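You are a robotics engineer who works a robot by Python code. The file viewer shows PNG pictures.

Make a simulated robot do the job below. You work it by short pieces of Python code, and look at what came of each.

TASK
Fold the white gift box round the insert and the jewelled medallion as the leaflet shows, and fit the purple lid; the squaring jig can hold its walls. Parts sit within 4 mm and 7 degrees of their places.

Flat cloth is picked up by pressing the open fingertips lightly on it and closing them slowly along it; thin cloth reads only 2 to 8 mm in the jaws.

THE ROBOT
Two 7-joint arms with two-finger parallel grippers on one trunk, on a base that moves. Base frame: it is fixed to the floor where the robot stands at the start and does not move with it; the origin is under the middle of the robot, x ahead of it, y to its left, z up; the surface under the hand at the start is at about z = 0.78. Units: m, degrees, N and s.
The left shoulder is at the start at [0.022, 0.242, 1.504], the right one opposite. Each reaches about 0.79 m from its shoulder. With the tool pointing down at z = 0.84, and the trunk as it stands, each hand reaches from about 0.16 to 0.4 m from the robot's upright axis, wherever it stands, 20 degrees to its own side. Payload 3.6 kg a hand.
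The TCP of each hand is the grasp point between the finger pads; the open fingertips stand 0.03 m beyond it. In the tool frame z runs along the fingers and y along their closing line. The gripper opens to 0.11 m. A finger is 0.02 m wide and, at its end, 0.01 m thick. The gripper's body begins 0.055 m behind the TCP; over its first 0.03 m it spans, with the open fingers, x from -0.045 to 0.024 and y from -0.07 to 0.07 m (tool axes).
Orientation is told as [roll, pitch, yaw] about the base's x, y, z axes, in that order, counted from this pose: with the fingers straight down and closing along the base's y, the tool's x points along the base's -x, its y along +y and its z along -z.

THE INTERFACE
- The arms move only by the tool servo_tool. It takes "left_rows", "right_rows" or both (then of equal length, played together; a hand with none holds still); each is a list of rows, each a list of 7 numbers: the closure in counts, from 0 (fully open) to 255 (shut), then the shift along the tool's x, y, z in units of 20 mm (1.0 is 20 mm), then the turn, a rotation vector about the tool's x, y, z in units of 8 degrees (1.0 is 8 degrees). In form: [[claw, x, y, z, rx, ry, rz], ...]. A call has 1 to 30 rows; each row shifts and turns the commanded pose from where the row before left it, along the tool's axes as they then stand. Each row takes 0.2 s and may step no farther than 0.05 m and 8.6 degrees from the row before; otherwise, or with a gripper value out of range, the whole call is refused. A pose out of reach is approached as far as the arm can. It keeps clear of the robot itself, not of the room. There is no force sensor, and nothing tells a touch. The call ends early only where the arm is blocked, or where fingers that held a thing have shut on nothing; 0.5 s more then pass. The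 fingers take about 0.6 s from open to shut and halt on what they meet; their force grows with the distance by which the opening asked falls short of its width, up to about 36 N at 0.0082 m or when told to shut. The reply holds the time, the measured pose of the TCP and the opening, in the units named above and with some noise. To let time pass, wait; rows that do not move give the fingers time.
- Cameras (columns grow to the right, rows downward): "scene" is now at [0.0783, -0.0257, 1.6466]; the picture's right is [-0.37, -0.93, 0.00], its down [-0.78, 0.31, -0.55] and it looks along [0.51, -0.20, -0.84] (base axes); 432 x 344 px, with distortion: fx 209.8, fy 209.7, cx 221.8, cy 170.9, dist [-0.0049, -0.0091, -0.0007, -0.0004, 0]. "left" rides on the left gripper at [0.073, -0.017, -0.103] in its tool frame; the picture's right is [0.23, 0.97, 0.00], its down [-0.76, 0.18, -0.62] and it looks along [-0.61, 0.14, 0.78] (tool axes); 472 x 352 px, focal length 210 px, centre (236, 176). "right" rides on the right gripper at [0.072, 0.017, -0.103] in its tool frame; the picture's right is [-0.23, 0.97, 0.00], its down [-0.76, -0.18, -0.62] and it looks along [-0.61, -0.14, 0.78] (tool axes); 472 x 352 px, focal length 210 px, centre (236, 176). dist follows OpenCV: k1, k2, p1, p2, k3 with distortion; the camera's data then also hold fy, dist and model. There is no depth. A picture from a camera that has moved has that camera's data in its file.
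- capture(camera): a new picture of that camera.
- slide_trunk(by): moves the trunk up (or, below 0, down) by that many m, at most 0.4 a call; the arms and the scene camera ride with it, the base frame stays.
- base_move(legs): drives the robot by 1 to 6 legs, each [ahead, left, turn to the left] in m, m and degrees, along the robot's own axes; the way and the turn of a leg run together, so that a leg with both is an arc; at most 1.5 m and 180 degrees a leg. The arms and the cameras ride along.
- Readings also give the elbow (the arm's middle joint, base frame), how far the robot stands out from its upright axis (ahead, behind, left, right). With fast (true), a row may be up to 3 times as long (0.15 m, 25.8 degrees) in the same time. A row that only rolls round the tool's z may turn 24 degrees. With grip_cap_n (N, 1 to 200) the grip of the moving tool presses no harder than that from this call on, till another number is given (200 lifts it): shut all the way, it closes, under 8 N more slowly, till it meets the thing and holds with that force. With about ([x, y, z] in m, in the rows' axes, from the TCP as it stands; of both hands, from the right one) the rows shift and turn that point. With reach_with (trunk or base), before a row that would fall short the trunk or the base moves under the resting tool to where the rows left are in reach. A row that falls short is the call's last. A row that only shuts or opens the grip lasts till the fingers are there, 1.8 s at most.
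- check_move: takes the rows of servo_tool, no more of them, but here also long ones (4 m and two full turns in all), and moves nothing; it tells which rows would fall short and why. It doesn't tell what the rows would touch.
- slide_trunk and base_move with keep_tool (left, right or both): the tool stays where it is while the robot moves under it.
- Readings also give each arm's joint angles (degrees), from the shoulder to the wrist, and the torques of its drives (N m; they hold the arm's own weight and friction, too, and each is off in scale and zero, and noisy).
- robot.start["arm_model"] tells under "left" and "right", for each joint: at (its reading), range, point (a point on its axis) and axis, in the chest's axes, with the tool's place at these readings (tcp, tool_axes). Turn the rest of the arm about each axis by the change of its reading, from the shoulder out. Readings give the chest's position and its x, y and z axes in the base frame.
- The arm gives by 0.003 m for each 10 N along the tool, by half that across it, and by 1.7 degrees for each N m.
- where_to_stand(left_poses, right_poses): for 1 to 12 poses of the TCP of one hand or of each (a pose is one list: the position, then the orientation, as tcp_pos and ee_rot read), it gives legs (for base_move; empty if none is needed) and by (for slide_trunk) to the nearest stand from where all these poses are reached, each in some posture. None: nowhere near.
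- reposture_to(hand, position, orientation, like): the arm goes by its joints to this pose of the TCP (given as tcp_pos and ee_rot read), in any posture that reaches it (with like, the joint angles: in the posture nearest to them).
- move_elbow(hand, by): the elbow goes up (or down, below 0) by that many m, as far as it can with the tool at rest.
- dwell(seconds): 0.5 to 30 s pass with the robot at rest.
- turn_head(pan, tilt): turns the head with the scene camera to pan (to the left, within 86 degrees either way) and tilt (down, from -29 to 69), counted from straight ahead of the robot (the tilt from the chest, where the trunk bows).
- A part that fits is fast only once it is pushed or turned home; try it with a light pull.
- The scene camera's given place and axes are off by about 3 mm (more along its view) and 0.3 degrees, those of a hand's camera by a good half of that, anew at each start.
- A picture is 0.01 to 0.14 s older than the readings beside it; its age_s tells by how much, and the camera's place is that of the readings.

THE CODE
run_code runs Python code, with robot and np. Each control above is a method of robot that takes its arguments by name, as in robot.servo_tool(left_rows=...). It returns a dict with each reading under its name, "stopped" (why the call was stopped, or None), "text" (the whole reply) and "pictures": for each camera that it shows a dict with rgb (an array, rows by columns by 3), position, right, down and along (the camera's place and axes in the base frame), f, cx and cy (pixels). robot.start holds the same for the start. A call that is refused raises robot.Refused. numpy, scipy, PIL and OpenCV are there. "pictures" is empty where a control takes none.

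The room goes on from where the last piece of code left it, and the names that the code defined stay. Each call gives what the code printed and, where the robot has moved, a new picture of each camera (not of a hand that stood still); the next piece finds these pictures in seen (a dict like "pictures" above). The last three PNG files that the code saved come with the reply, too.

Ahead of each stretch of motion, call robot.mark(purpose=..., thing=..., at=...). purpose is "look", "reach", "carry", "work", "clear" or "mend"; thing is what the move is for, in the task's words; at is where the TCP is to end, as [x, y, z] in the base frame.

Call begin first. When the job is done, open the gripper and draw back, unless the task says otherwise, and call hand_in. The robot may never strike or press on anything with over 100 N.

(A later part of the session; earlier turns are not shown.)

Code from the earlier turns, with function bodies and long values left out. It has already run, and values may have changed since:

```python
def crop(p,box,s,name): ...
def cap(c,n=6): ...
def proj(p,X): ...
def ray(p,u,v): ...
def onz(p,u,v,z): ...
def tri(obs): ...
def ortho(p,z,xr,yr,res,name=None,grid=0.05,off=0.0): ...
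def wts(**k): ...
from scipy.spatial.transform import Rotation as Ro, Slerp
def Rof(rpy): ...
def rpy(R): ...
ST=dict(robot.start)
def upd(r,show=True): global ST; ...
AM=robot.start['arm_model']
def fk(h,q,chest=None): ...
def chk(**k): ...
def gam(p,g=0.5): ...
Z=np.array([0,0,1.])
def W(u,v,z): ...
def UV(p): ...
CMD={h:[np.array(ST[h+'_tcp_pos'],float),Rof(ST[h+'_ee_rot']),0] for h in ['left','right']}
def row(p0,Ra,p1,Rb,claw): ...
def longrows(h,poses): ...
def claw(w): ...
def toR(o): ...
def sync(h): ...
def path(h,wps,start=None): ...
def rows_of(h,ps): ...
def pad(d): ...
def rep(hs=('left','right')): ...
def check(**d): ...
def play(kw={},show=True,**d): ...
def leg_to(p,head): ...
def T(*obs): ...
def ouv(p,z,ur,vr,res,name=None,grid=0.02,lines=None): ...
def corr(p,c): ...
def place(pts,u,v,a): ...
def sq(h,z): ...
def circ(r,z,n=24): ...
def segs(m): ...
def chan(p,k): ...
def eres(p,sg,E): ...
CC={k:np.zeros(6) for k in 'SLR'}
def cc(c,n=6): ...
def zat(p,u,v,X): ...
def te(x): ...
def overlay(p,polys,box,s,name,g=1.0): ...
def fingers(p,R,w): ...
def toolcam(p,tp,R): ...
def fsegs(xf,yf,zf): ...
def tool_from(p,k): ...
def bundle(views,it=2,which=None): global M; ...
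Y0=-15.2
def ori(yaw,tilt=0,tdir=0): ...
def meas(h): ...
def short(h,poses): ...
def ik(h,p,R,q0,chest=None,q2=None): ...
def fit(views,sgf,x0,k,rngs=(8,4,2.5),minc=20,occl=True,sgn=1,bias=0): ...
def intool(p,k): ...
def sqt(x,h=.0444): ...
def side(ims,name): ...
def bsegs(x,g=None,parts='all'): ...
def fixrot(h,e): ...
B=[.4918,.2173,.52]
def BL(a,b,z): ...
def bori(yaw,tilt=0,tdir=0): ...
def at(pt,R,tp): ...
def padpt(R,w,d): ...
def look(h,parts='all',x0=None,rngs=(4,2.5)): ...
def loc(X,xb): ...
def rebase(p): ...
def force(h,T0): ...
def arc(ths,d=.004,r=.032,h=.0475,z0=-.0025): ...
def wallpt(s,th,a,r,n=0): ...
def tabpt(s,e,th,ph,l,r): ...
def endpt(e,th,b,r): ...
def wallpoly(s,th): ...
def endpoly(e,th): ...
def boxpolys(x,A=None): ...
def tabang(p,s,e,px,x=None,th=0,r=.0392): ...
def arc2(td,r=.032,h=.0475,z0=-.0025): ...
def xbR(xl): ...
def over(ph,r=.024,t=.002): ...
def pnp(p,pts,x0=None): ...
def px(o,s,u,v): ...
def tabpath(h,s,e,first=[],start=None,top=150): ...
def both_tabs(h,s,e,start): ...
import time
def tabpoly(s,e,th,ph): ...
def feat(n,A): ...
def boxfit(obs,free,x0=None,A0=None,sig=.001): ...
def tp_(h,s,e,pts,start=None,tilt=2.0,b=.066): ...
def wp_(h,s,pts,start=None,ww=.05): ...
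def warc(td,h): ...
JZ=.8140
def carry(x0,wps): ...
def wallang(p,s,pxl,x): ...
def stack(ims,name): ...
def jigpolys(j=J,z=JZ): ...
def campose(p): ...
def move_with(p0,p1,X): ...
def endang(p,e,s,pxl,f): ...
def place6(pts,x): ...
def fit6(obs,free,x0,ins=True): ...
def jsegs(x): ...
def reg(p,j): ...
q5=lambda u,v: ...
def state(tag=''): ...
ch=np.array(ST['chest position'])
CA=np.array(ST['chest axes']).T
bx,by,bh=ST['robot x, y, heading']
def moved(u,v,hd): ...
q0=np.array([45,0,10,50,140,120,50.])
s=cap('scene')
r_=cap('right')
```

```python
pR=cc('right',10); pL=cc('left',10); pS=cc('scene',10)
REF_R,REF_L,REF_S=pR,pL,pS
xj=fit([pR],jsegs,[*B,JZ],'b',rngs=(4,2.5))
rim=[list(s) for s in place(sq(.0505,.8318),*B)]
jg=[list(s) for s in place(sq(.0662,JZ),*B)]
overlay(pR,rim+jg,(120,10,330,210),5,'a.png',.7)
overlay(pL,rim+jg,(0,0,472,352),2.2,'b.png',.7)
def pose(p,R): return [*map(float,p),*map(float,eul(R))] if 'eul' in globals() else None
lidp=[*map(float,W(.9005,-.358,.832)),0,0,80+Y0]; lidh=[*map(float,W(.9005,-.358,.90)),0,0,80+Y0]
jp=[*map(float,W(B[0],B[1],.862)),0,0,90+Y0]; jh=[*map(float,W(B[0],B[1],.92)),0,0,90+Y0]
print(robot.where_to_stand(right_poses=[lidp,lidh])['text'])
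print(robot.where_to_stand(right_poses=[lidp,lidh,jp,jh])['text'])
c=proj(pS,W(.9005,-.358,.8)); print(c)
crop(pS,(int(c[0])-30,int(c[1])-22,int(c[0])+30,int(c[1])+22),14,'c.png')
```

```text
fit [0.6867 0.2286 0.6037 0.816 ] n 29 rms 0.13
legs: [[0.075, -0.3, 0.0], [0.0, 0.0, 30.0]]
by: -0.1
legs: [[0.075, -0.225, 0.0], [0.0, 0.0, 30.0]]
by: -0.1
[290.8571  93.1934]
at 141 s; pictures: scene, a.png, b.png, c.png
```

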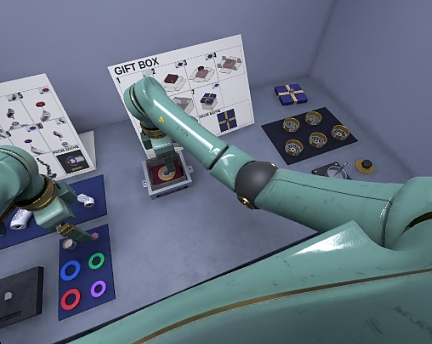

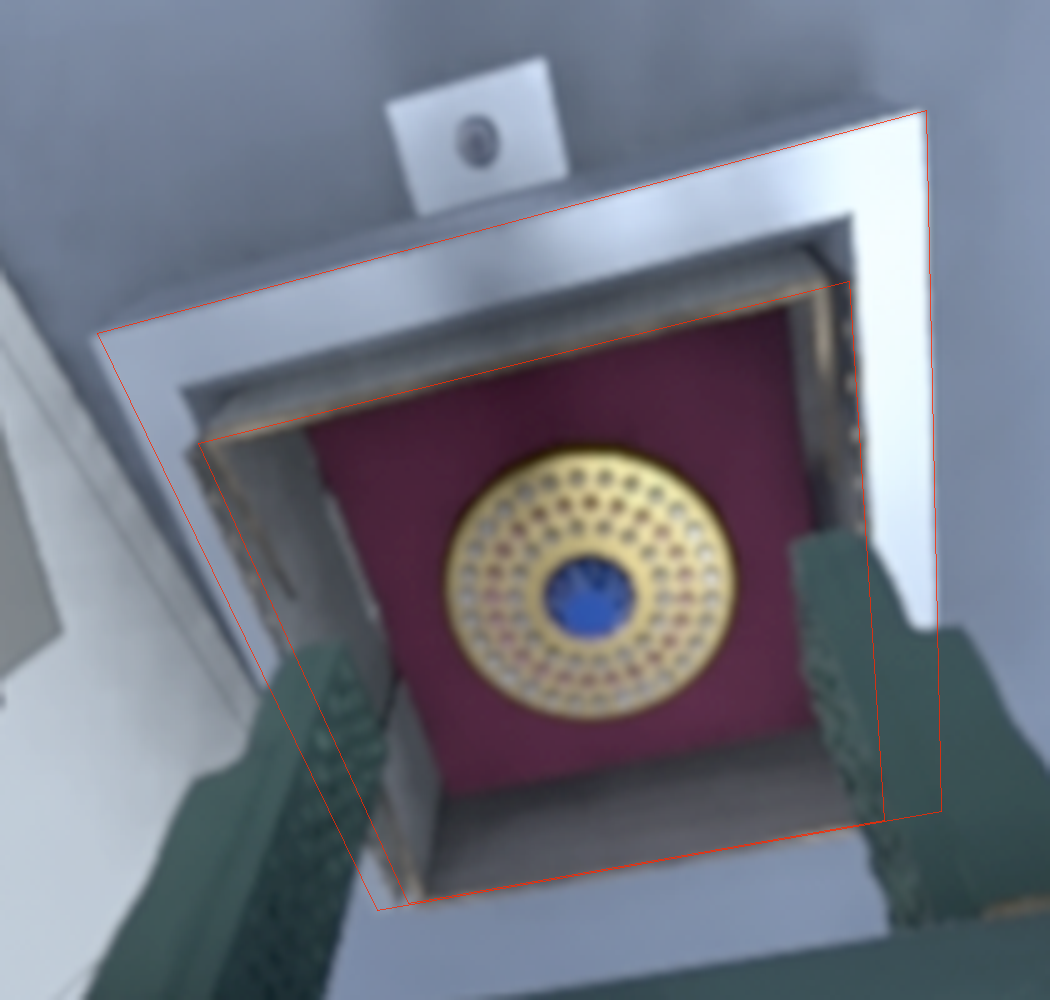

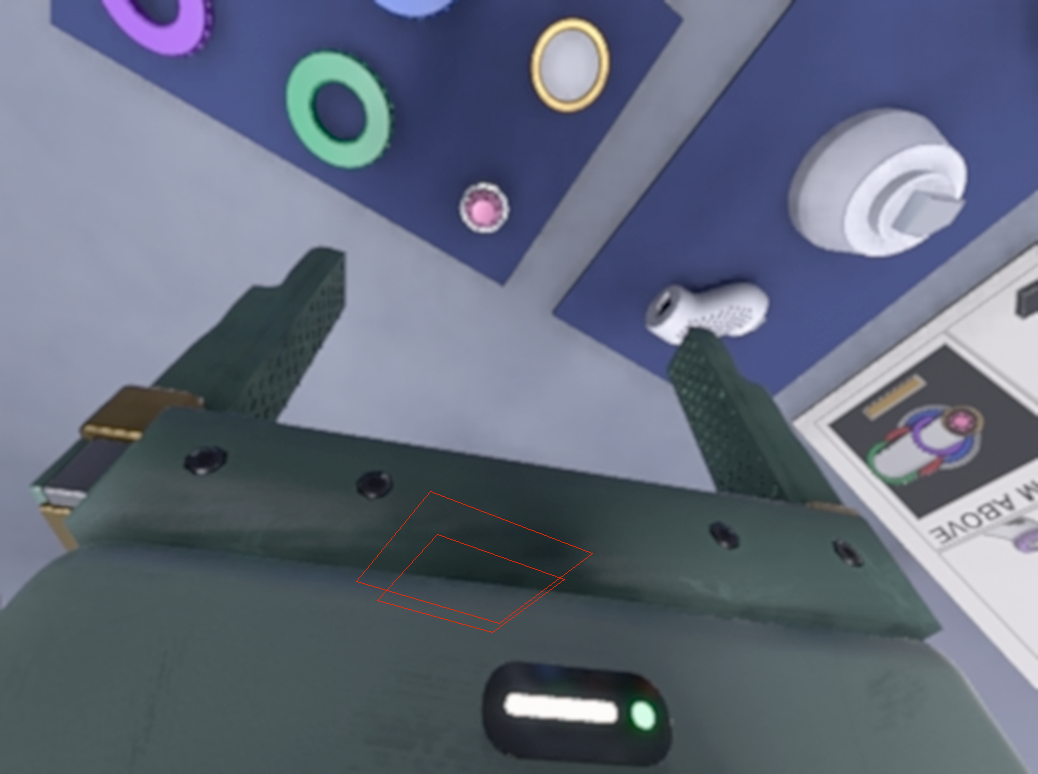

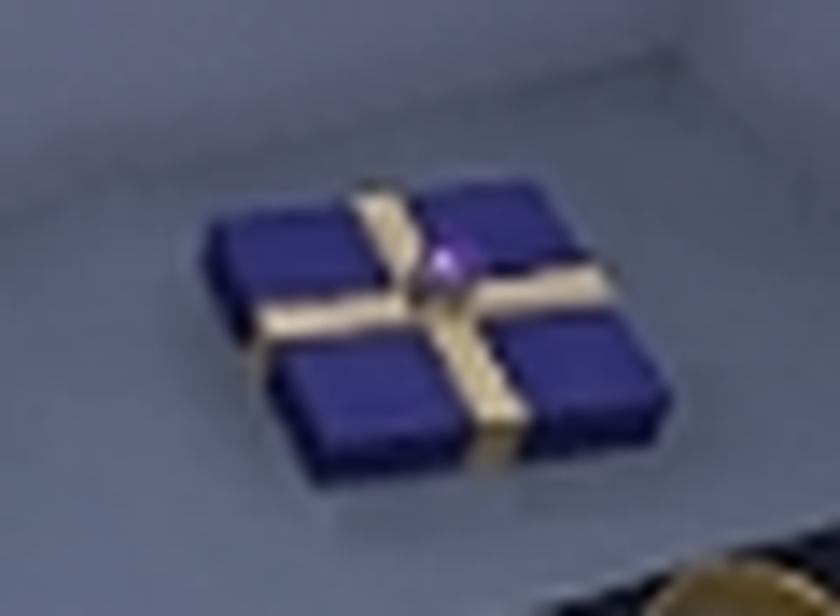

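```python
print(np.array(AM['right']['range']).tolist())
bx,by,bh=ST['robot x, y, heading']
cp=np.array(ST['chest position']); ca=np.array(ST['chest axes'])
q0=np.array(ST['right_joint angles'])
for u in (.19,.21):
  for v in (-.14,-.10,-.06):
    for hd in (30,38,46):
        f,Rz=moved(u,v,hd); ch=(f(cp),(Rz@ca.T))
        out=[]
        try:
            for P,R in [(W(.9005,-.358,.832),ori(80)),(W(.9005,-.358,.90),ori(80)),(W(B[0],B[1],.86),ori(90)),(W(B[0],B[1],.92),ori(90))]:
                q,e=ik('right',P,R,q0,ch); out.append(f'{e:.1f} q4={q[3]:.0f} q6={q[5]:.0f} q7={q[6]:.0f}')
        except Exception as ex: print(ex); break
        print(u,v,hd,' | '.join(out))
```

```text
[[-66.0, 170.0], [-23.0, 147.0], [-147.0, 147.0], [2.0, 144.0], [-164.0, 164.0], [-164.0, 164.0], [-172.0, 172.0]]
0.19 -0.14 30 0.0 q4=44 q6=111 q7=66 | 0.0 q4=56 q6=129 q7=59 | 25.3 q4=24 q6=90 q7=124 | 20.4 q4=26 q6=101 q7=121
0.19 -0.14 38 0.0 q4=55 q6=118 q7=62 | 0.0 q4=65 q6=135 q7=55 | 9.1 q4=11 q6=89 q7=122 | 4.1 q4=11 q6=99 q7=118
0.19 -0.14 46 0.0 q4=62 q6=122 q7=57 | 0.0 q4=71 q6=139 q7=51 | 0.0 q4=29 q6=106 q7=117 | 0.0 q4=42 q6=125 q7=108
0.19 -0.1 30 0.0 q4=41 q6=109 q7=62 | 0.0 q4=53 q6=128 q7=56 | 9.2 q4=17 q6=92 q7=121 | 4.5 q4=19 q6=104 q7=117
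0.19 -0.1 38 0.0 q4=52 q6=116 q7=59 | 0.0 q4=62 q6=133 q7=52 | 0.0 q4=29 q6=106 q7=114 | 0.0 q4=42 q6=125 q7=105
0.19 -0.1 46 0.0 q4=58 q6=119 q7=54 | 0.0 q4=67 q6=137 q7=47 | 0.0 q4=53 q6=123 q7=106 | 0.0 q4=61 q6=140 q7=97
0.19 -0.06 30 0.0 q4=35 q6=106 q7=60 | 0.0 q4=50 q6=125 q7=53 | 0.0 q4=28 q6=105 q7=112 | 0.0 q4=42 q6=124 q7=103
0.19 -0.06 38 0.0 q4=47 q6=112 q7=56 | 0.0 q4=58 q6=130 q7=49 | 0.0 q4=53 q6=123 q7=103 | 0.0 q4=60 q6=140 q7=95
0.19 -0.06 46 0.0 q4=52 q6=116 q7=51 | 0.0 q4=62 q6=134 q7=44 | 0.0 q4=68 q6=134 q7=98 | 0.0 q4=74 q6=152 q7=91
0.21 -0.14 30 0.0 q4=55 q6=118 q7=64 | 0.0 q4=65 q6=135 q7=58 | 23.7 q4=28 q6=94 q7=125 | 18.6 q4=30 q6=105 q7=122
0.21 -0.14 38 0.0 q4=64 q6=123 q7=60 | 0.0 q4=72 q6=140 q7=54 | 5.9 q4=11 q6=91 q7=124 | 0.7 q4=11 q6=102 q7=120
0.21 -0.14 46 0.0 q4=69 q6=127 q7=56 | 0.0 q4=77 q6=144 q7=50 | 0.0 q4=38 q6=112 q7=115 | 0.0 q4=48 q6=130 q7=106
0.21 -0.1 30 0.0 q4=52 q6=116 q7=60 | 0.0 q4=63 q6=134 q7=54 | 6.9 q4=22 q6=97 q7=122 | 1.8 q4=24 q6=109 q7=118
0.21 -0.1 38 0.0 q4=61 q6=121 q7=57 | 0.0 q4=70 q6=138 q7=51 | 0.0 q4=38 q6=113 q7=112 | 0.0 q4=49 q6=130 q7=104
0.21 -0.1 46 0.0 q4=66 q6=124 q7=52 | 0.0 q4=74 q6=142 q7=46 | 0.0 q4=58 q6=127 q7=105 | 0.0 q4=65 q6=144 q7=97
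0.21 -0.06 30 0.0 q4=48 q6=114 q7=58 | 0.0 q4=59 q6=131 q7=51 | 0.0 q4=38 q6=113 q7=109 | 0.0 q4=49 q6=130 q7=101
0.21 -0.06 38 0.0 q4=57 q6=118 q7=54 | 0.0 q4=66 q6=136 q7=47 | 0.0 q4=58 q6=127 q7=103 | 0.0 q4=65 q6=144 q7=95
0.21 -0.06 46 0.0 q4=61 q6=121 q7=49 | 0.0 q4=70 q6=139 q7=42 | 0.0 q4=72 q6=137 q7=98 | 0.0 q4=78 q6=156 q7=91
at 141 s; pictures: none, as the robot has not moved
```

```python
leg=leg_to(W(.20,-.065,0),38+Y0); print(leg)
robot.mark(purpose='reach',thing='purple lid',at=[float(x) for x in W(.9005,-.358,.834)])
r=upd(robot.base_move(legs=[leg]))
sync('left'); sync('right'); rep()
print(UV(np.array([*ST['robot x, y, heading'][:2],0])))
```

```text
[-0.057601159333039144, -0.2813351459302028, 37.3]
time: 143.2
left_tcp_pos: [0.4686, 0.2718, 0.9016]
left_ee_rot: [0.0, 0.1, -47.5]
left_width: 0.11
left_joint angles: [38.9, 40.9, -41.5, 111.8, 102.6, -134.0, 26.4]
left_joint torques: [11.98, 3.46, 5.79, 3.49, 0.12, -0.03, 0.03]
left_elbow: [0.2021, 0.3667, 1.029]
right_tcp_pos: [0.6606, 0.0802, 0.8933]
right_ee_rot: [0.2, -0.3, 112.7]
right_width: 0.0611
right_joint angles: [48.5, -12.1, -29.0, 66.2, 138.9, 138.5, 70.6]
right_joint torques: [13.07, -4.19, 0.41, 5.39, -0.02, -0.21, 0.19]
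right_elbow: [0.4992, -0.1547, 1.0205]
trunk travel left (down, up): [-0.343, 0.42]
robot x, y, heading: [0.1755, -0.1172, 23.0]
stands out: [0.578, 0.322, 0.51, 0.304]
chest position: [0.2145, -0.0987, 1.228]
chest axes: [[0.9141, 0.3896, -0.1123], [-0.3922, 0.9199, -0.0007], [0.103, 0.0447, 0.9937]]
head pan, tilt: [-21.5, 56.8]
left uvz [0.3809 0.3852 0.9016] err mm [0. 0. 0.] rot [0.0, 0.1, -47.5] w 0.11 q [38.9, 40.9, -41.5, 111.8, 102.6, -134.0, 26.4] elbow [0.099 0.407 1.029]
right uvz [0.6165 0.2506 0.8933] err mm [0. 0. 0.] rot [0.2, -0.3, 112.7] w 0.0611 q [48.5, -12.1, -29.0, 66.2, 138.9, 138.5, 70.6] elbow [ 0.522 -0.018  1.02 ]
t 143.2 chest [ 0.233 -0.039  1.228] stopped None
[ 0.2001 -0.0671  0.    ]
at 143 s; pictures: scene, right, left
```

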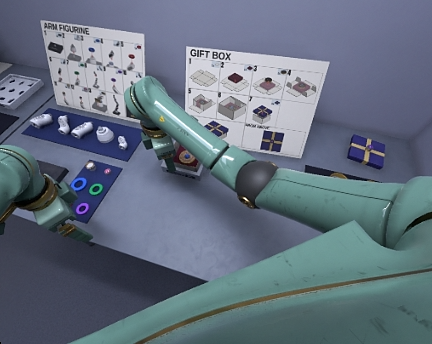

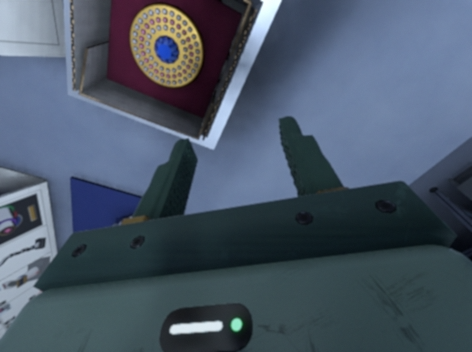

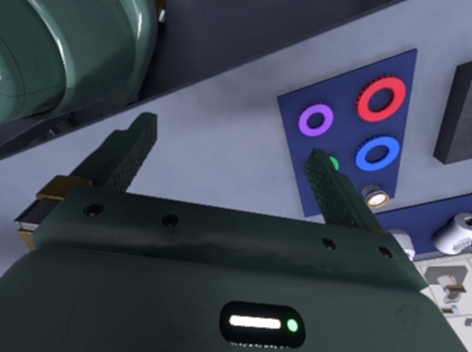

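```python
def syncavg(h,n=12):
    ms=[meas(h) for i in range(n)]
    CMD[h][0]=np.mean([m[0] for m in ms],0); CMD[h][1]=Ro.from_matrix([m[1] for m in ms]).mean().as_matrix()
syncavg('right'); syncavg('left'); print(UV(CMD['right'][0]))
pR=cc('right',10); pS=cc('scene',12); REF_R2=pR; REF_S2=pS
overlay(pR,rim+jg,(50,0,300,170),4,'a.png',.7)
L=[.9005,-.358,-9.7]
lid=[list(s) for s in place(sq(.055,.800),*L)]+[list(s) for s in place(sq(.055,.781),*L)]
c=proj(pS,W(.9005,-.358,.8)); print(c)
bxx=(int(c[0])-30,int(c[1])-24,int(c[0])+30,int(c[1])+26)
side([overlay(pS,lid,bxx,11,None,.7),overlay(pS,[],bxx,11,None,.7)],'b.png')
crop(pS,(180,40,335,165),7,'c.png')
print(short('right',[(W(.68,-.10,.905),ori(98)),(W(.9005,-.358,.885),ori(80)),(W(.9005,-.358,.832),ori(80))]))
print(short('right',[(W(B[0],B[1],.90),ori(90)),(W(B[0],B[1],.855),ori(90))]))
```

```text
[0.6165 0.2511 0.8947]
[366.7299 149.8508]
ok
ok
at 143 s; pictures: scene, a.png, b.png, c.png
```

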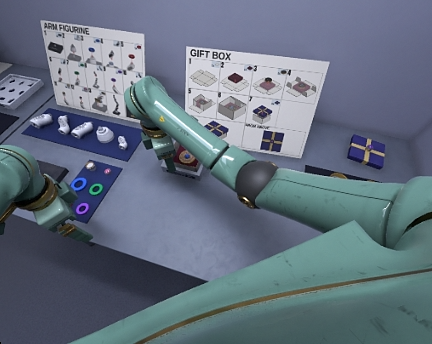

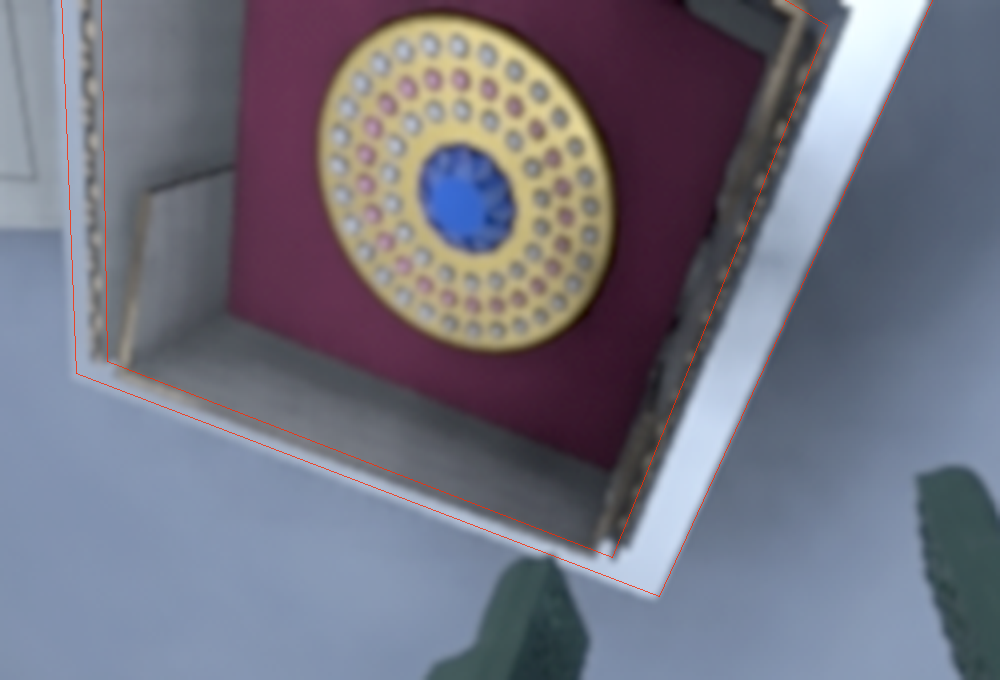

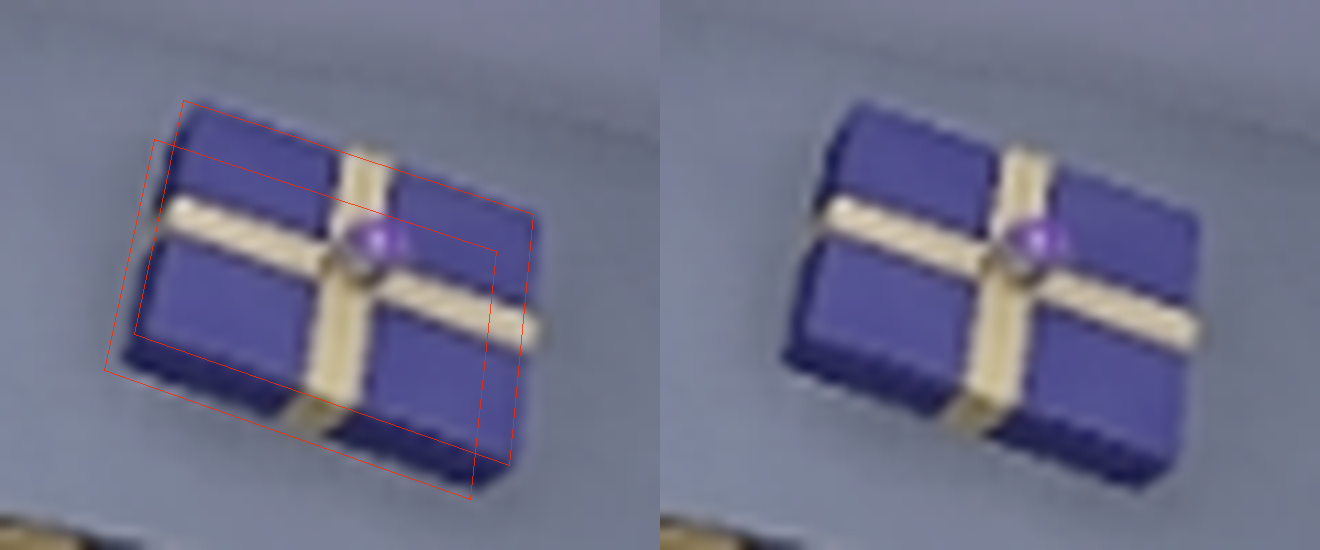

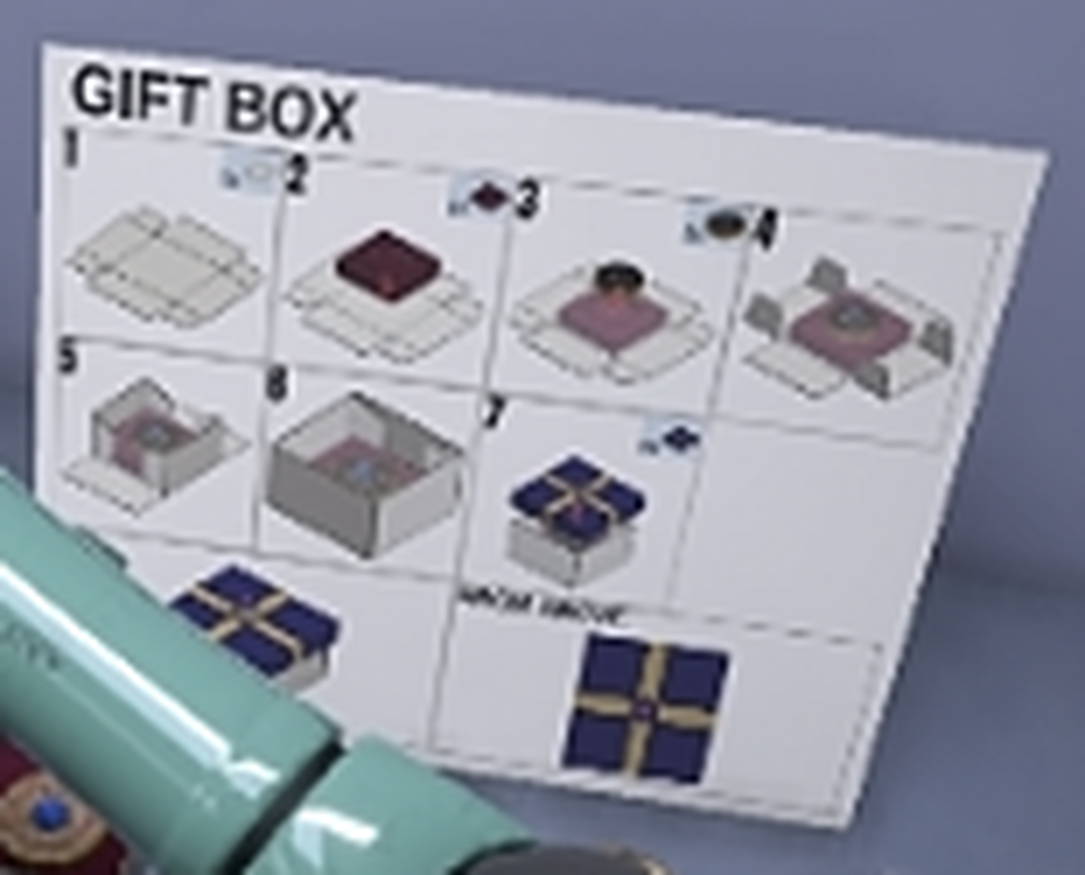

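```python
def bez(h,pts,R1,w,n,ease=True):
    p0,R0,c0=CMD[h]; P=[p0]+[np.array(p) for p in pts]; rv=Ro.from_matrix(R0.T@R1).as_rotvec(); c1=c0 if w is None else claw(w)
    def ev(t):
        Q=list(P)
        while len(Q)>1: Q=[a+(b-a)*t for a,b in zip(Q[:-1],Q[1:])]
        return Q[0]
    ts=np.linspace(0,1,400); X=np.array([ev(t) for t in ts]); S=np.r_[0,np.cumsum(np.linalg.norm(np.diff(X,axis=0),axis=1))]; S/=S[-1]
    wt=np.ones(n)
    if ease: wt[0]=wt[-1]=.4; wt[1]=wt[-2]=.8
    ss=np.cumsum(wt)/wt.sum()
    return [[ev(np.interp(s,S,ts)),R0@Ro.from_rotvec(rv*s).as_matrix(),c0+(c1-c0)*s] for s in ss]
P=bez('right',[W(.63,0.0,.91),W(.74,-.30,.915),W(.9015,-.361,.893)],ori(80.3),.056,20)
print(np.array([UV(p[0]) for p in P]).round(3)); print(max(np.linalg.norm(a[0]-b[0]) for a,b in zip(P[:-1],P[1:])))
if check(right=P):
    robot.mark(purpose='reach',thing='purple lid',at=[float(x) for x in W(.9015,-.361,.834)])
    play(right=P)
    LA=cc('right',12); crop(gam(LA,.7),(110,0,370,220),4,'a.png')
```

```text
[[ 0.617  0.236  0.896]
 [ 0.62   0.205  0.897]
 [ 0.624  0.167  0.899]
 [ 0.63   0.129  0.901]
 [ 0.637  0.092  0.903]
 [ 0.645  0.054  0.904]
 [ 0.654  0.017  0.905]
 [ 0.665 -0.02   0.906]
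 [ 0.676 -0.056  0.907]
 [ 0.689 -0.092  0.908]
 [ 0.704 -0.127  0.908]
 [ 0.72  -0.162  0.908]
 [ 0.738 -0.196  0.907]
 [ 0.758 -0.229  0.907]
 [ 0.779 -0.26   0.905]
 [ 0.804 -0.29   0.904]
 [ 0.831 -0.317  0.901]
 [ 0.861 -0.34   0.898]
 [ 0.888 -0.355  0.895]
 [ 0.901 -0.361  0.893]]
0.03830181238621123
right uvz [ 0.8995 -0.364   0.8911] err mm [-2.  -3.  -1.9] rot [0.4, -0.3, 65.0] w 0.0551 q [32.2, 39.0, 38.3, 61.5, 140.2, 135.1, 38.8] elbow [ 0.623 -0.304  1.027]
t 147.7 chest [ 0.233 -0.039  1.23 ] stopped None
at 148 s; pictures: scene, right, a.png
```

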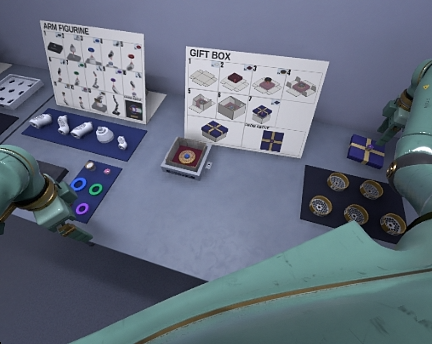

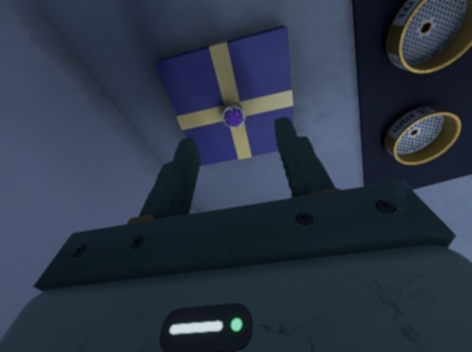

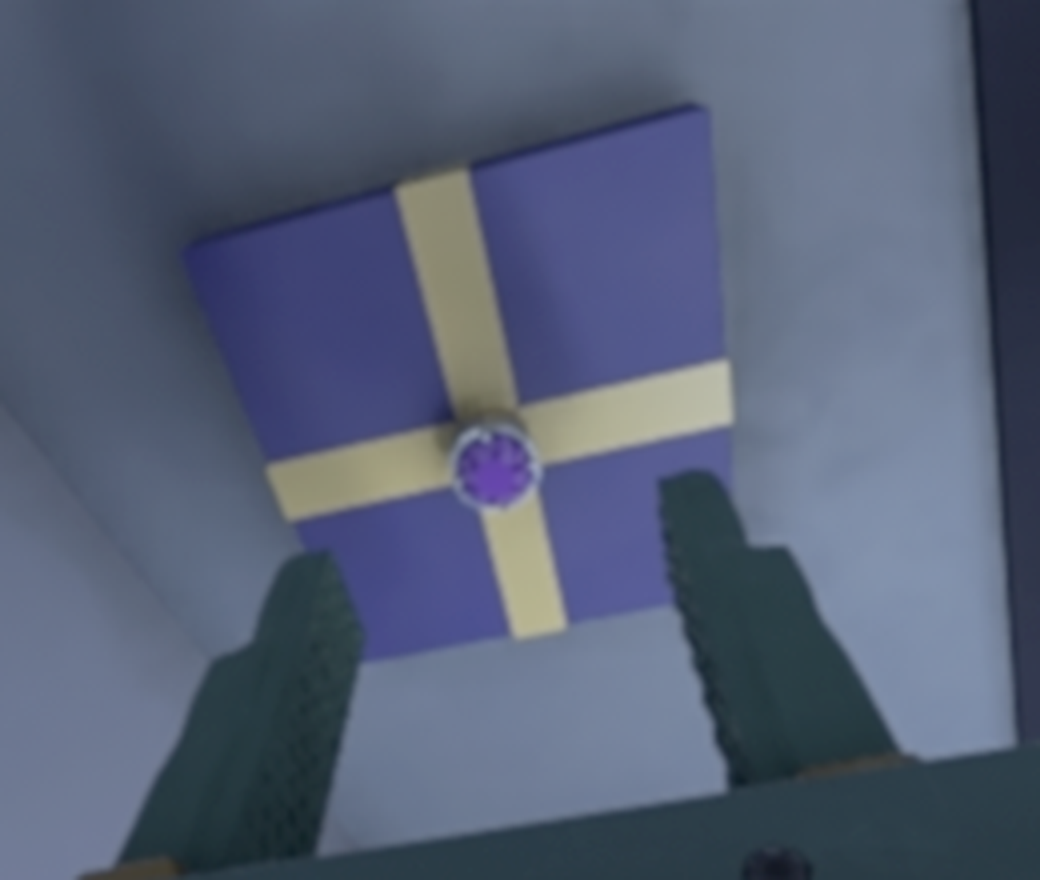

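```python
o=(110,0)
for z in (.796,.799,.802):
    print(z,[UV(onz(LA,*px(o,4,*a),z))[:2].round(4).tolist() for a in [(184,253),(709,109),(265,466),(729,359),(515,640),(567,629),(394,190),(468,171)]])
_chan=chan
def chan(p,k):
    im=p['rgb'].astype(float)
    if k=='pur': return 400*(im[...,2]-im[...,1])/(im[...,2]+im[...,1]+10)
    if k=='g': return im[...,1]
    return _chan(p,k)
def rect(a,b,z):
    c=[(a,-b,z),(a,b,z),(-a,b,z),(-a,-b,z)]; return [(c[i],c[(i+1)%4]) for i in range(4)]
def lidloc(a,b,z,rw=.0075):
    "segments oriented bright->dark in green channel"
    S=[]
    for A,Bb in rect(a,b,z):
        A,Bb=np.array(A),np.array(Bb)
        S+= [(A+(Bb-A)*.42,A),(Bb,A+(Bb-A)*.58)]
    zz=z+.0003
    for s in (1,-1):
        S+=[((s*.016,-s*rw,zz),(s*.052,-s*rw,zz)),((s*.052,s*rw,zz),(s*.016,s*rw,zz)),((s*rw,s*.02,zz),(s*rw,s*.052,zz)),((-s*rw,s*.052,zz),(-s*rw,s*.02,zz))]
    return np.array(S,float)
keep=[0,1,2,3,4,5]+list(range(8,16))
for z in (.796,.799,.802):
    x=fit([LA],lambda x:place(lidloc(x[3],x[4],z,x[5])[keep],*x[:3]),[.9015,-.361,-9.7,.055,.055,.0075],'g',rngs=(5,3,2.5),minc=8)
    if z==.799: xl=x
overlay(LA,[list(s) for s in place(lidloc(xl[3],xl[4],.799,xl[5]),*xl[:3])]+[list(s) for s in place(rect(xl[3],xl[4],.781),*xl[:3])[[3]]]+[list(s) for s in place(circ(.009,.799),*xl[:3])]+[list(s) for s in place(circ(.009,.815),*xl[:3])],(140,10,310,180),6,'a.png',.7)
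pS=cc('scene',12); REF_S3=pS
crop(pS,(150,110,300,190),7,'b.png')
```

```text
0.796 [[0.9467, -0.4235], [0.8388, -0.4048], [0.9569, -0.3771], [0.8461, -0.3575], [0.9202, -0.3054], [0.9053, -0.3031], [0.9008, -0.4165], [0.8857, -0.4136]]
0.799 [[0.9456, -0.4237], [0.8393, -0.4052], [0.9556, -0.3779], [0.8465, -0.3587], [0.9194, -0.3073], [0.9048, -0.305], [0.9004, -0.4167], [0.8855, -0.4139]]
0.802 [[0.9445, -0.4238], [0.8398, -0.4056], [0.9543, -0.3787], [0.8469, -0.3598], [0.9187, -0.3092], [0.9043, -0.307], [0.8999, -0.4169], [0.8853, -0.4142]]
fit [  0.9028  -0.36   -10.0026   0.0557   0.0551   0.0076] n 135 rms 0.11
fit [  0.9024  -0.3611 -10.005    0.0548   0.0543   0.0075] n 135 rms 0.11
fit [  0.9019  -0.3622 -10.0013   0.054    0.0535   0.0074] n 139 rms 0.11
at 148 s; pictures: a.png, b.png
```

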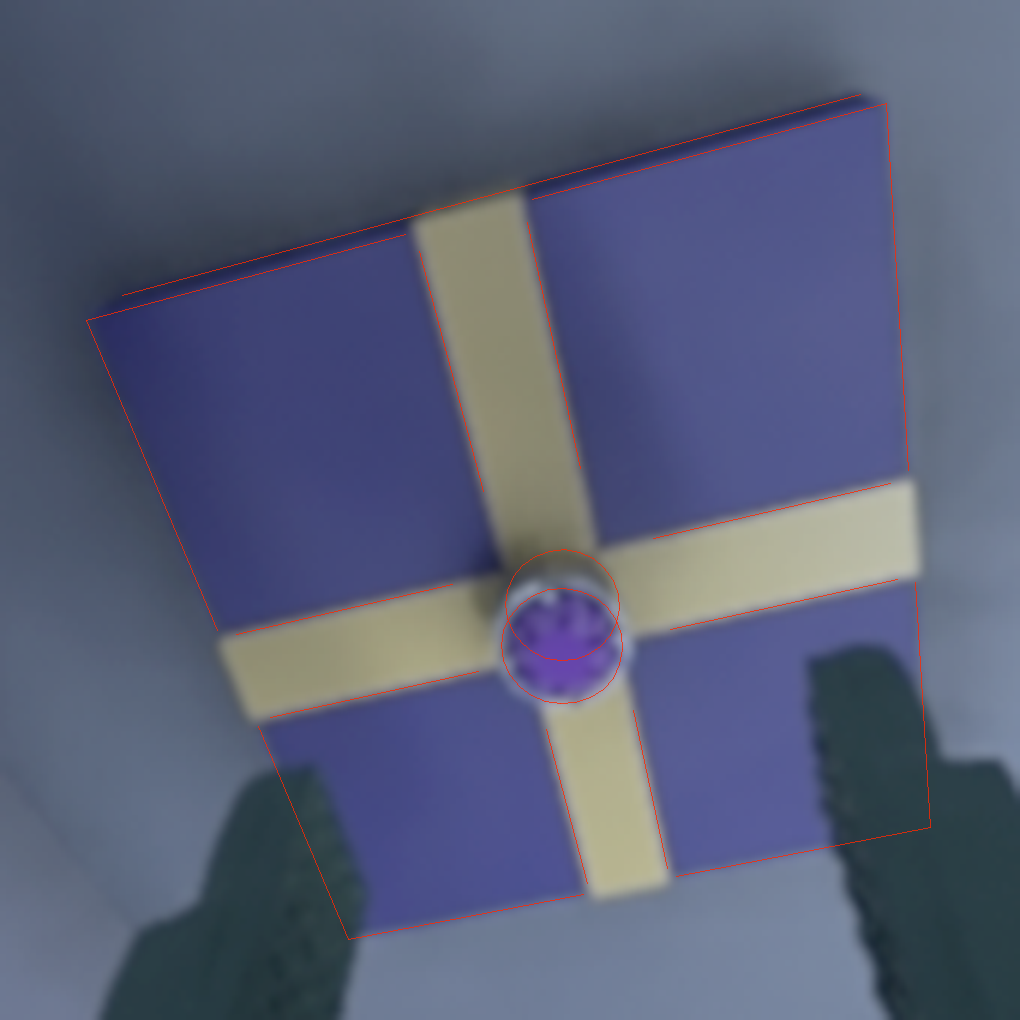

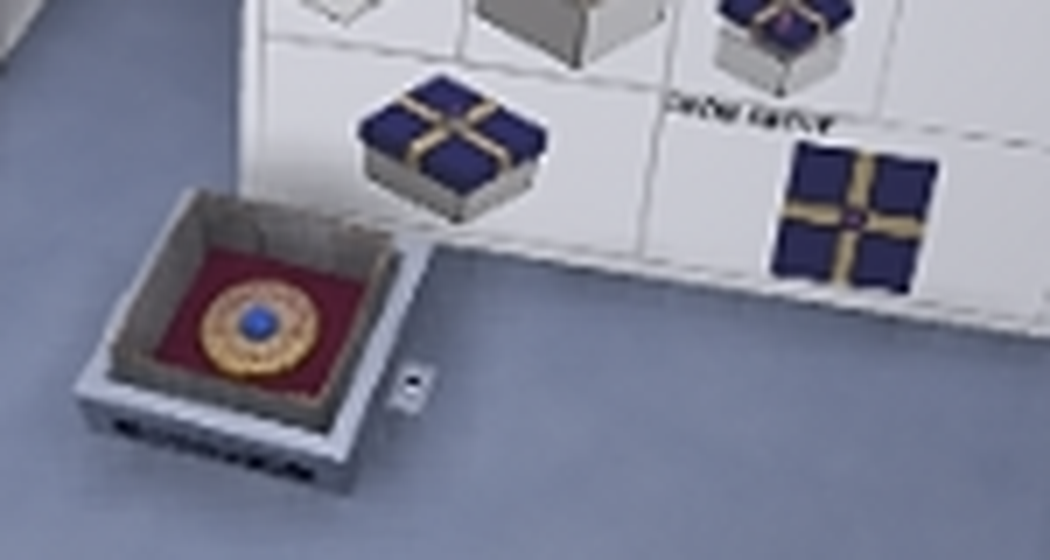

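```python
Rl=ori(80.2)
P=path('right',[(W(.9030,-.3600,.862),Rl,.048,2),(W(.9028,-.3602,.841),Rl,.040,2),(W(.9028,-.3602,.835),Rl,.038,2)])
play(right=P)
rawB=cap('right',12); LB=corr(rawB,CC['R']); crop(gam(LB,.7),(90,0,380,260),3.6,'a.png')
keep2=[0,1,4,5]+list(range(8,16))
x=fit([LA,LB],lambda x:place(lidloc(x[3],x[4],x[6],x[5])[keep],*x[:3]),[*xl,.799],'g',rngs=(6,3,2.5),minc=8)
t,R=tool_from(rawB,'R'); print(UV(t),UV(R[:,2]))
```

```text
right uvz [ 0.9026 -0.3619  0.832 ] err mm [-0.2 -1.7 -3. ] rot [0.2, 0.0, 64.8] w 0.037 q [35.3, 34.4, 44.9, 52.3, 140.4, 118.6, 44.0] elbow [ 0.627 -0.281  1.022]
t 149.5 chest [ 0.233 -0.039  1.23 ] stopped None
fit [  0.9019  -0.3623 -10.0157   0.0532   0.0531   0.0072   0.8027] n 258 rms 0.32
[ 0.9022 -0.3614  0.833 ] [-0.0031  0.0011 -1.    ]
at 150 s; pictures: scene, right, a.png
```

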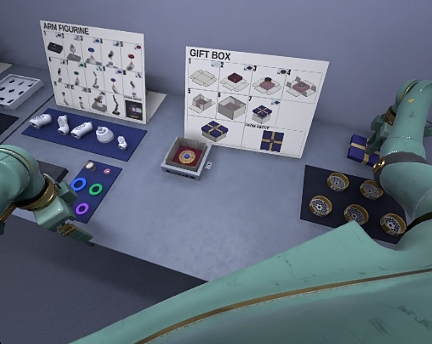

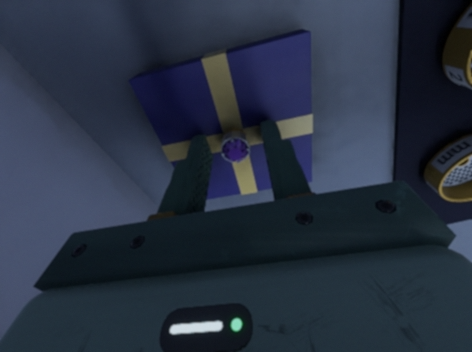

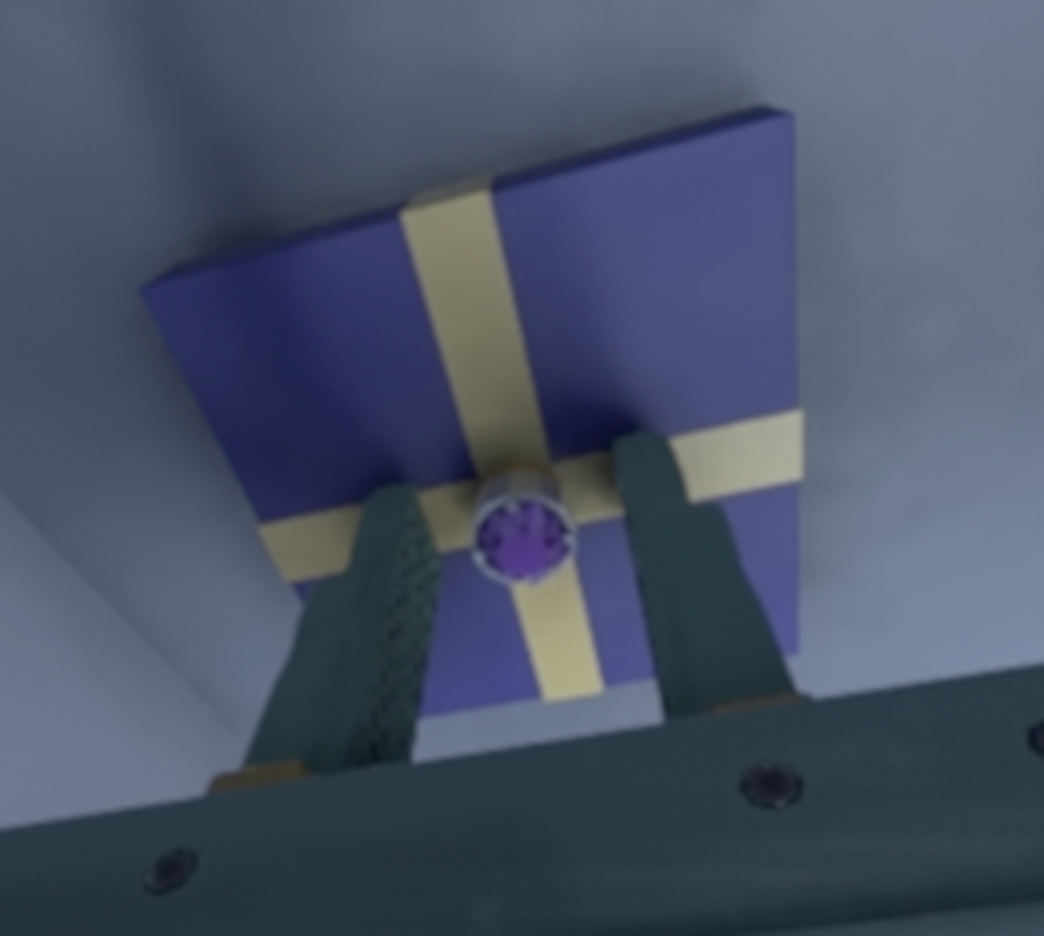

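```python
print(UV(LA['position']),UV(LB['position']))
for z in (.796,.799,.802):
    x=fit([LB],lambda x:place(lidloc(x[3],x[4],z,x[5])[keep],*x[:3]),xl,'g',rngs=(5,3,2.5),minc=6)
    if z==.799: xlb=x
overlay(LB,[list(s) for s in place(lidloc(xlb[3],xlb[4],.799,xlb[5]),*xlb[:3])]+[list(s) for s in place(rect(xlb[3],xlb[4],.781),*xlb[:3])[[3]]]+[list(s) for s in place(circ(.009,.799),*xlb[:3])]+[list(s) for s in place(circ(.009,.815),*xlb[:3])],(120,15,325,210),5,'a.png',.6)
print([UV(meas('right')[0]).round(4) for i in range(5)])
crop(gam(LB,.55),(185,100,295,190),10,'b.png')
pS=cc('scene',16); crop(gam(pS,.7),(335,115,405,185),14,'c.png')
```

```text
[ 0.8718 -0.4313  0.9933] [ 0.8733 -0.4288  0.9358]
fit [ 0.9034 -0.3586 -9.9493  0.0557  0.0553  0.0075] n 115 rms 0.12
fit [ 0.9028 -0.3601 -9.9451  0.0545  0.0541  0.0074] n 118 rms 0.12
fit [ 0.9021 -0.3616 -9.9489  0.0533  0.0529  0.0072] n 120 rms 0.12
[array([ 0.9022, -0.3614,  0.833 ]), array([ 0.9022, -0.3614,  0.833 ]), array([ 0.9022, -0.3614,  0.833 ]), array([ 0.9022, -0.3614,  0.833 ]), array([ 0.9022, -0.3614,  0.833 ])]
at 150 s; pictures: a.png, b.png, c.png
```

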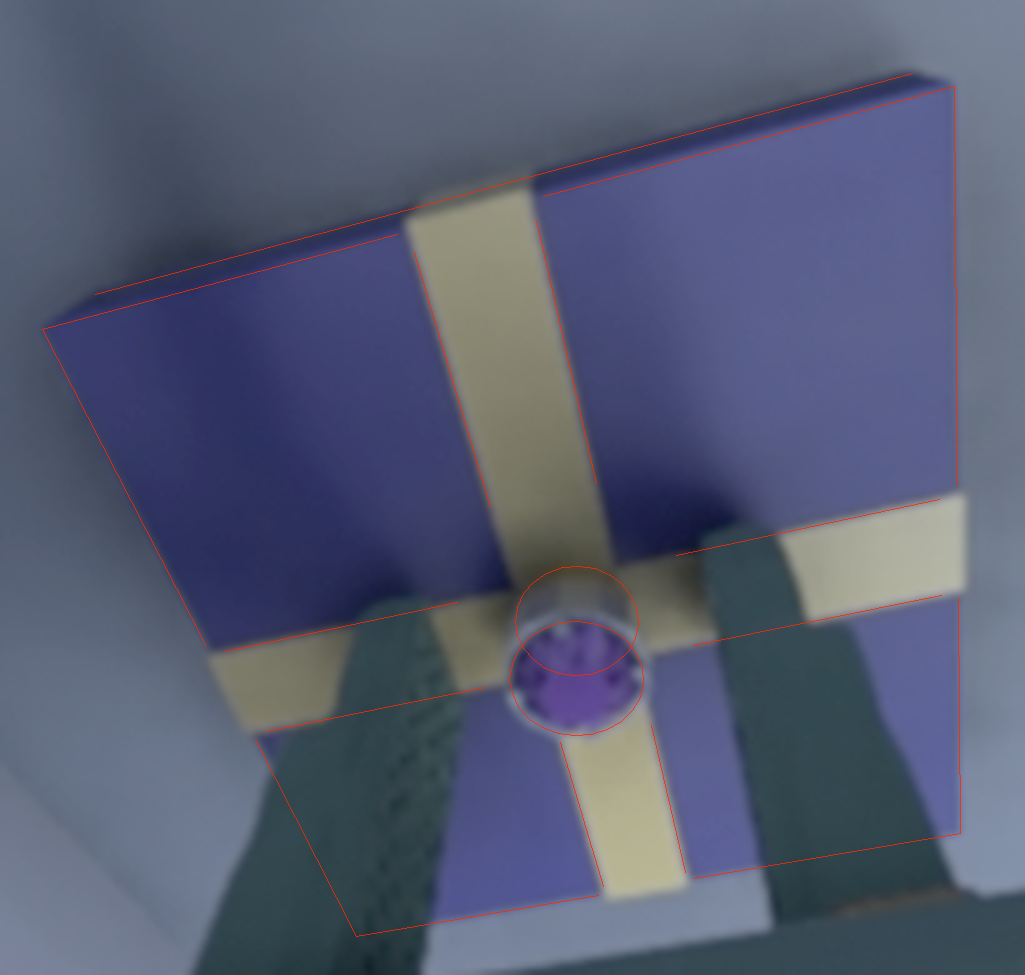

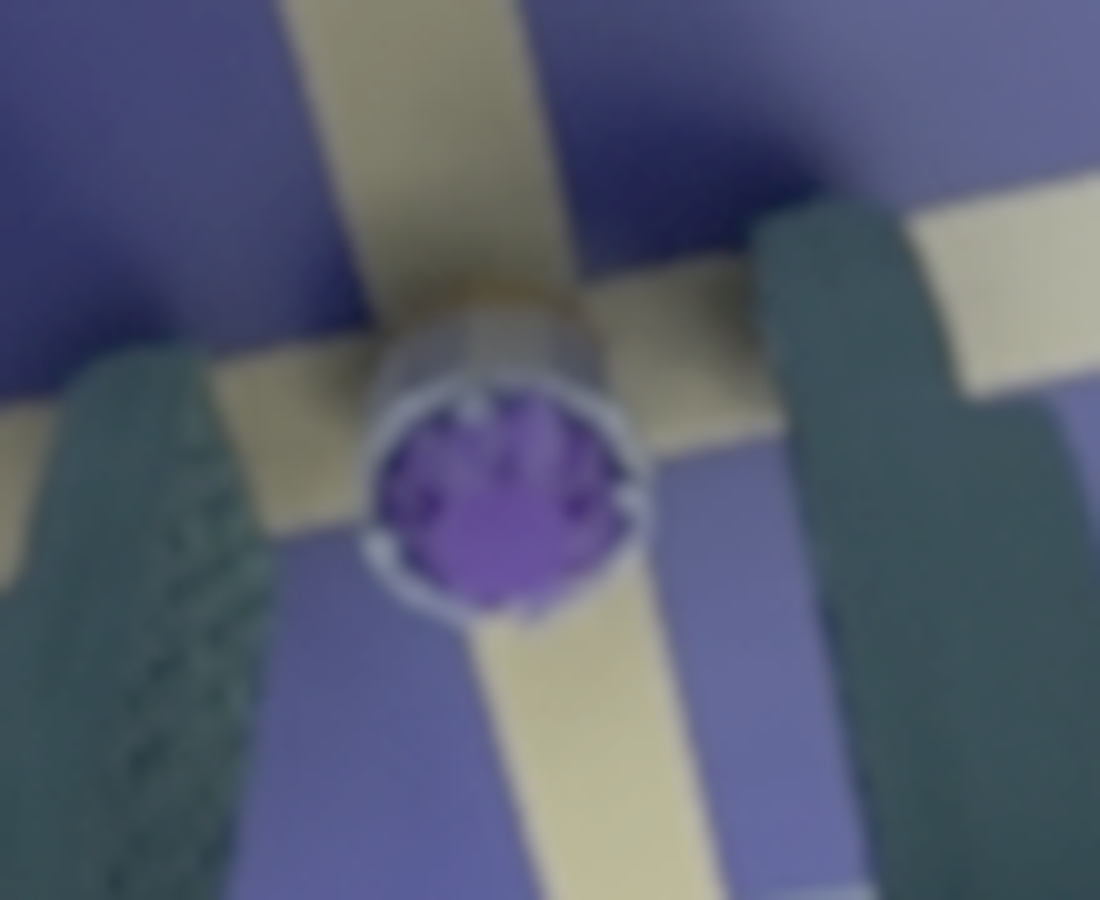

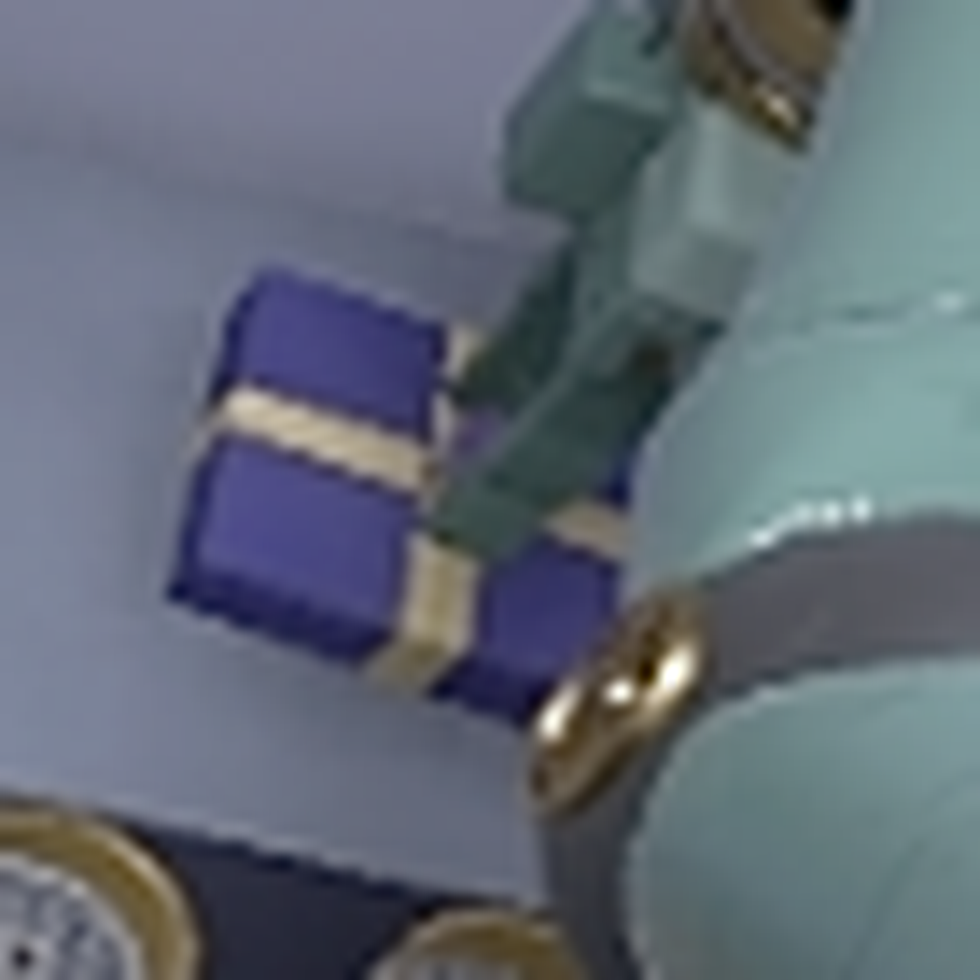

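```python
p=CMD['right'][0]+W(.0008,.0018,-.003)
P=path('right',[(p,None,.030,2),(None,None,.020,2),(None,None,.010,2),(None,None,None,1)])
play(right=P)
rawC=cap('right',12); LC=corr(rawC,CC['R']); crop(gam(LC,.6),(90,0,380,260),3.6,'a.png')
for z in (.797,):
    xlc=fit([LC],lambda x:place(lidloc(x[3],x[4],z,x[5])[keep],*x[:3]),xlb,'g',rngs=(6,3,2.5),minc=6)
t,R=tool_from(rawC,'R'); print(UV(t),UV(R[:,2]))
```

```text
right uvz [ 0.9027 -0.3608  0.8286] err mm [-0.9 -2.4 -3.4] rot [0.1, 0.0, 64.8] w 0.0184 q [35.6, 33.9, 45.2, 52.0, 140.4, 117.6, 44.5] elbow [ 0.625 -0.281  1.023]
t 151.5 chest [ 0.233 -0.039  1.23 ] stopped None
fit [ 0.9035 -0.359  -9.9578  0.0555  0.0551  0.0075] n 137 rms 0.14
[ 0.9034 -0.3588  0.8296] [-0.0018  0.0025 -1.    ]
at 152 s; pictures: scene, right, a.png
```

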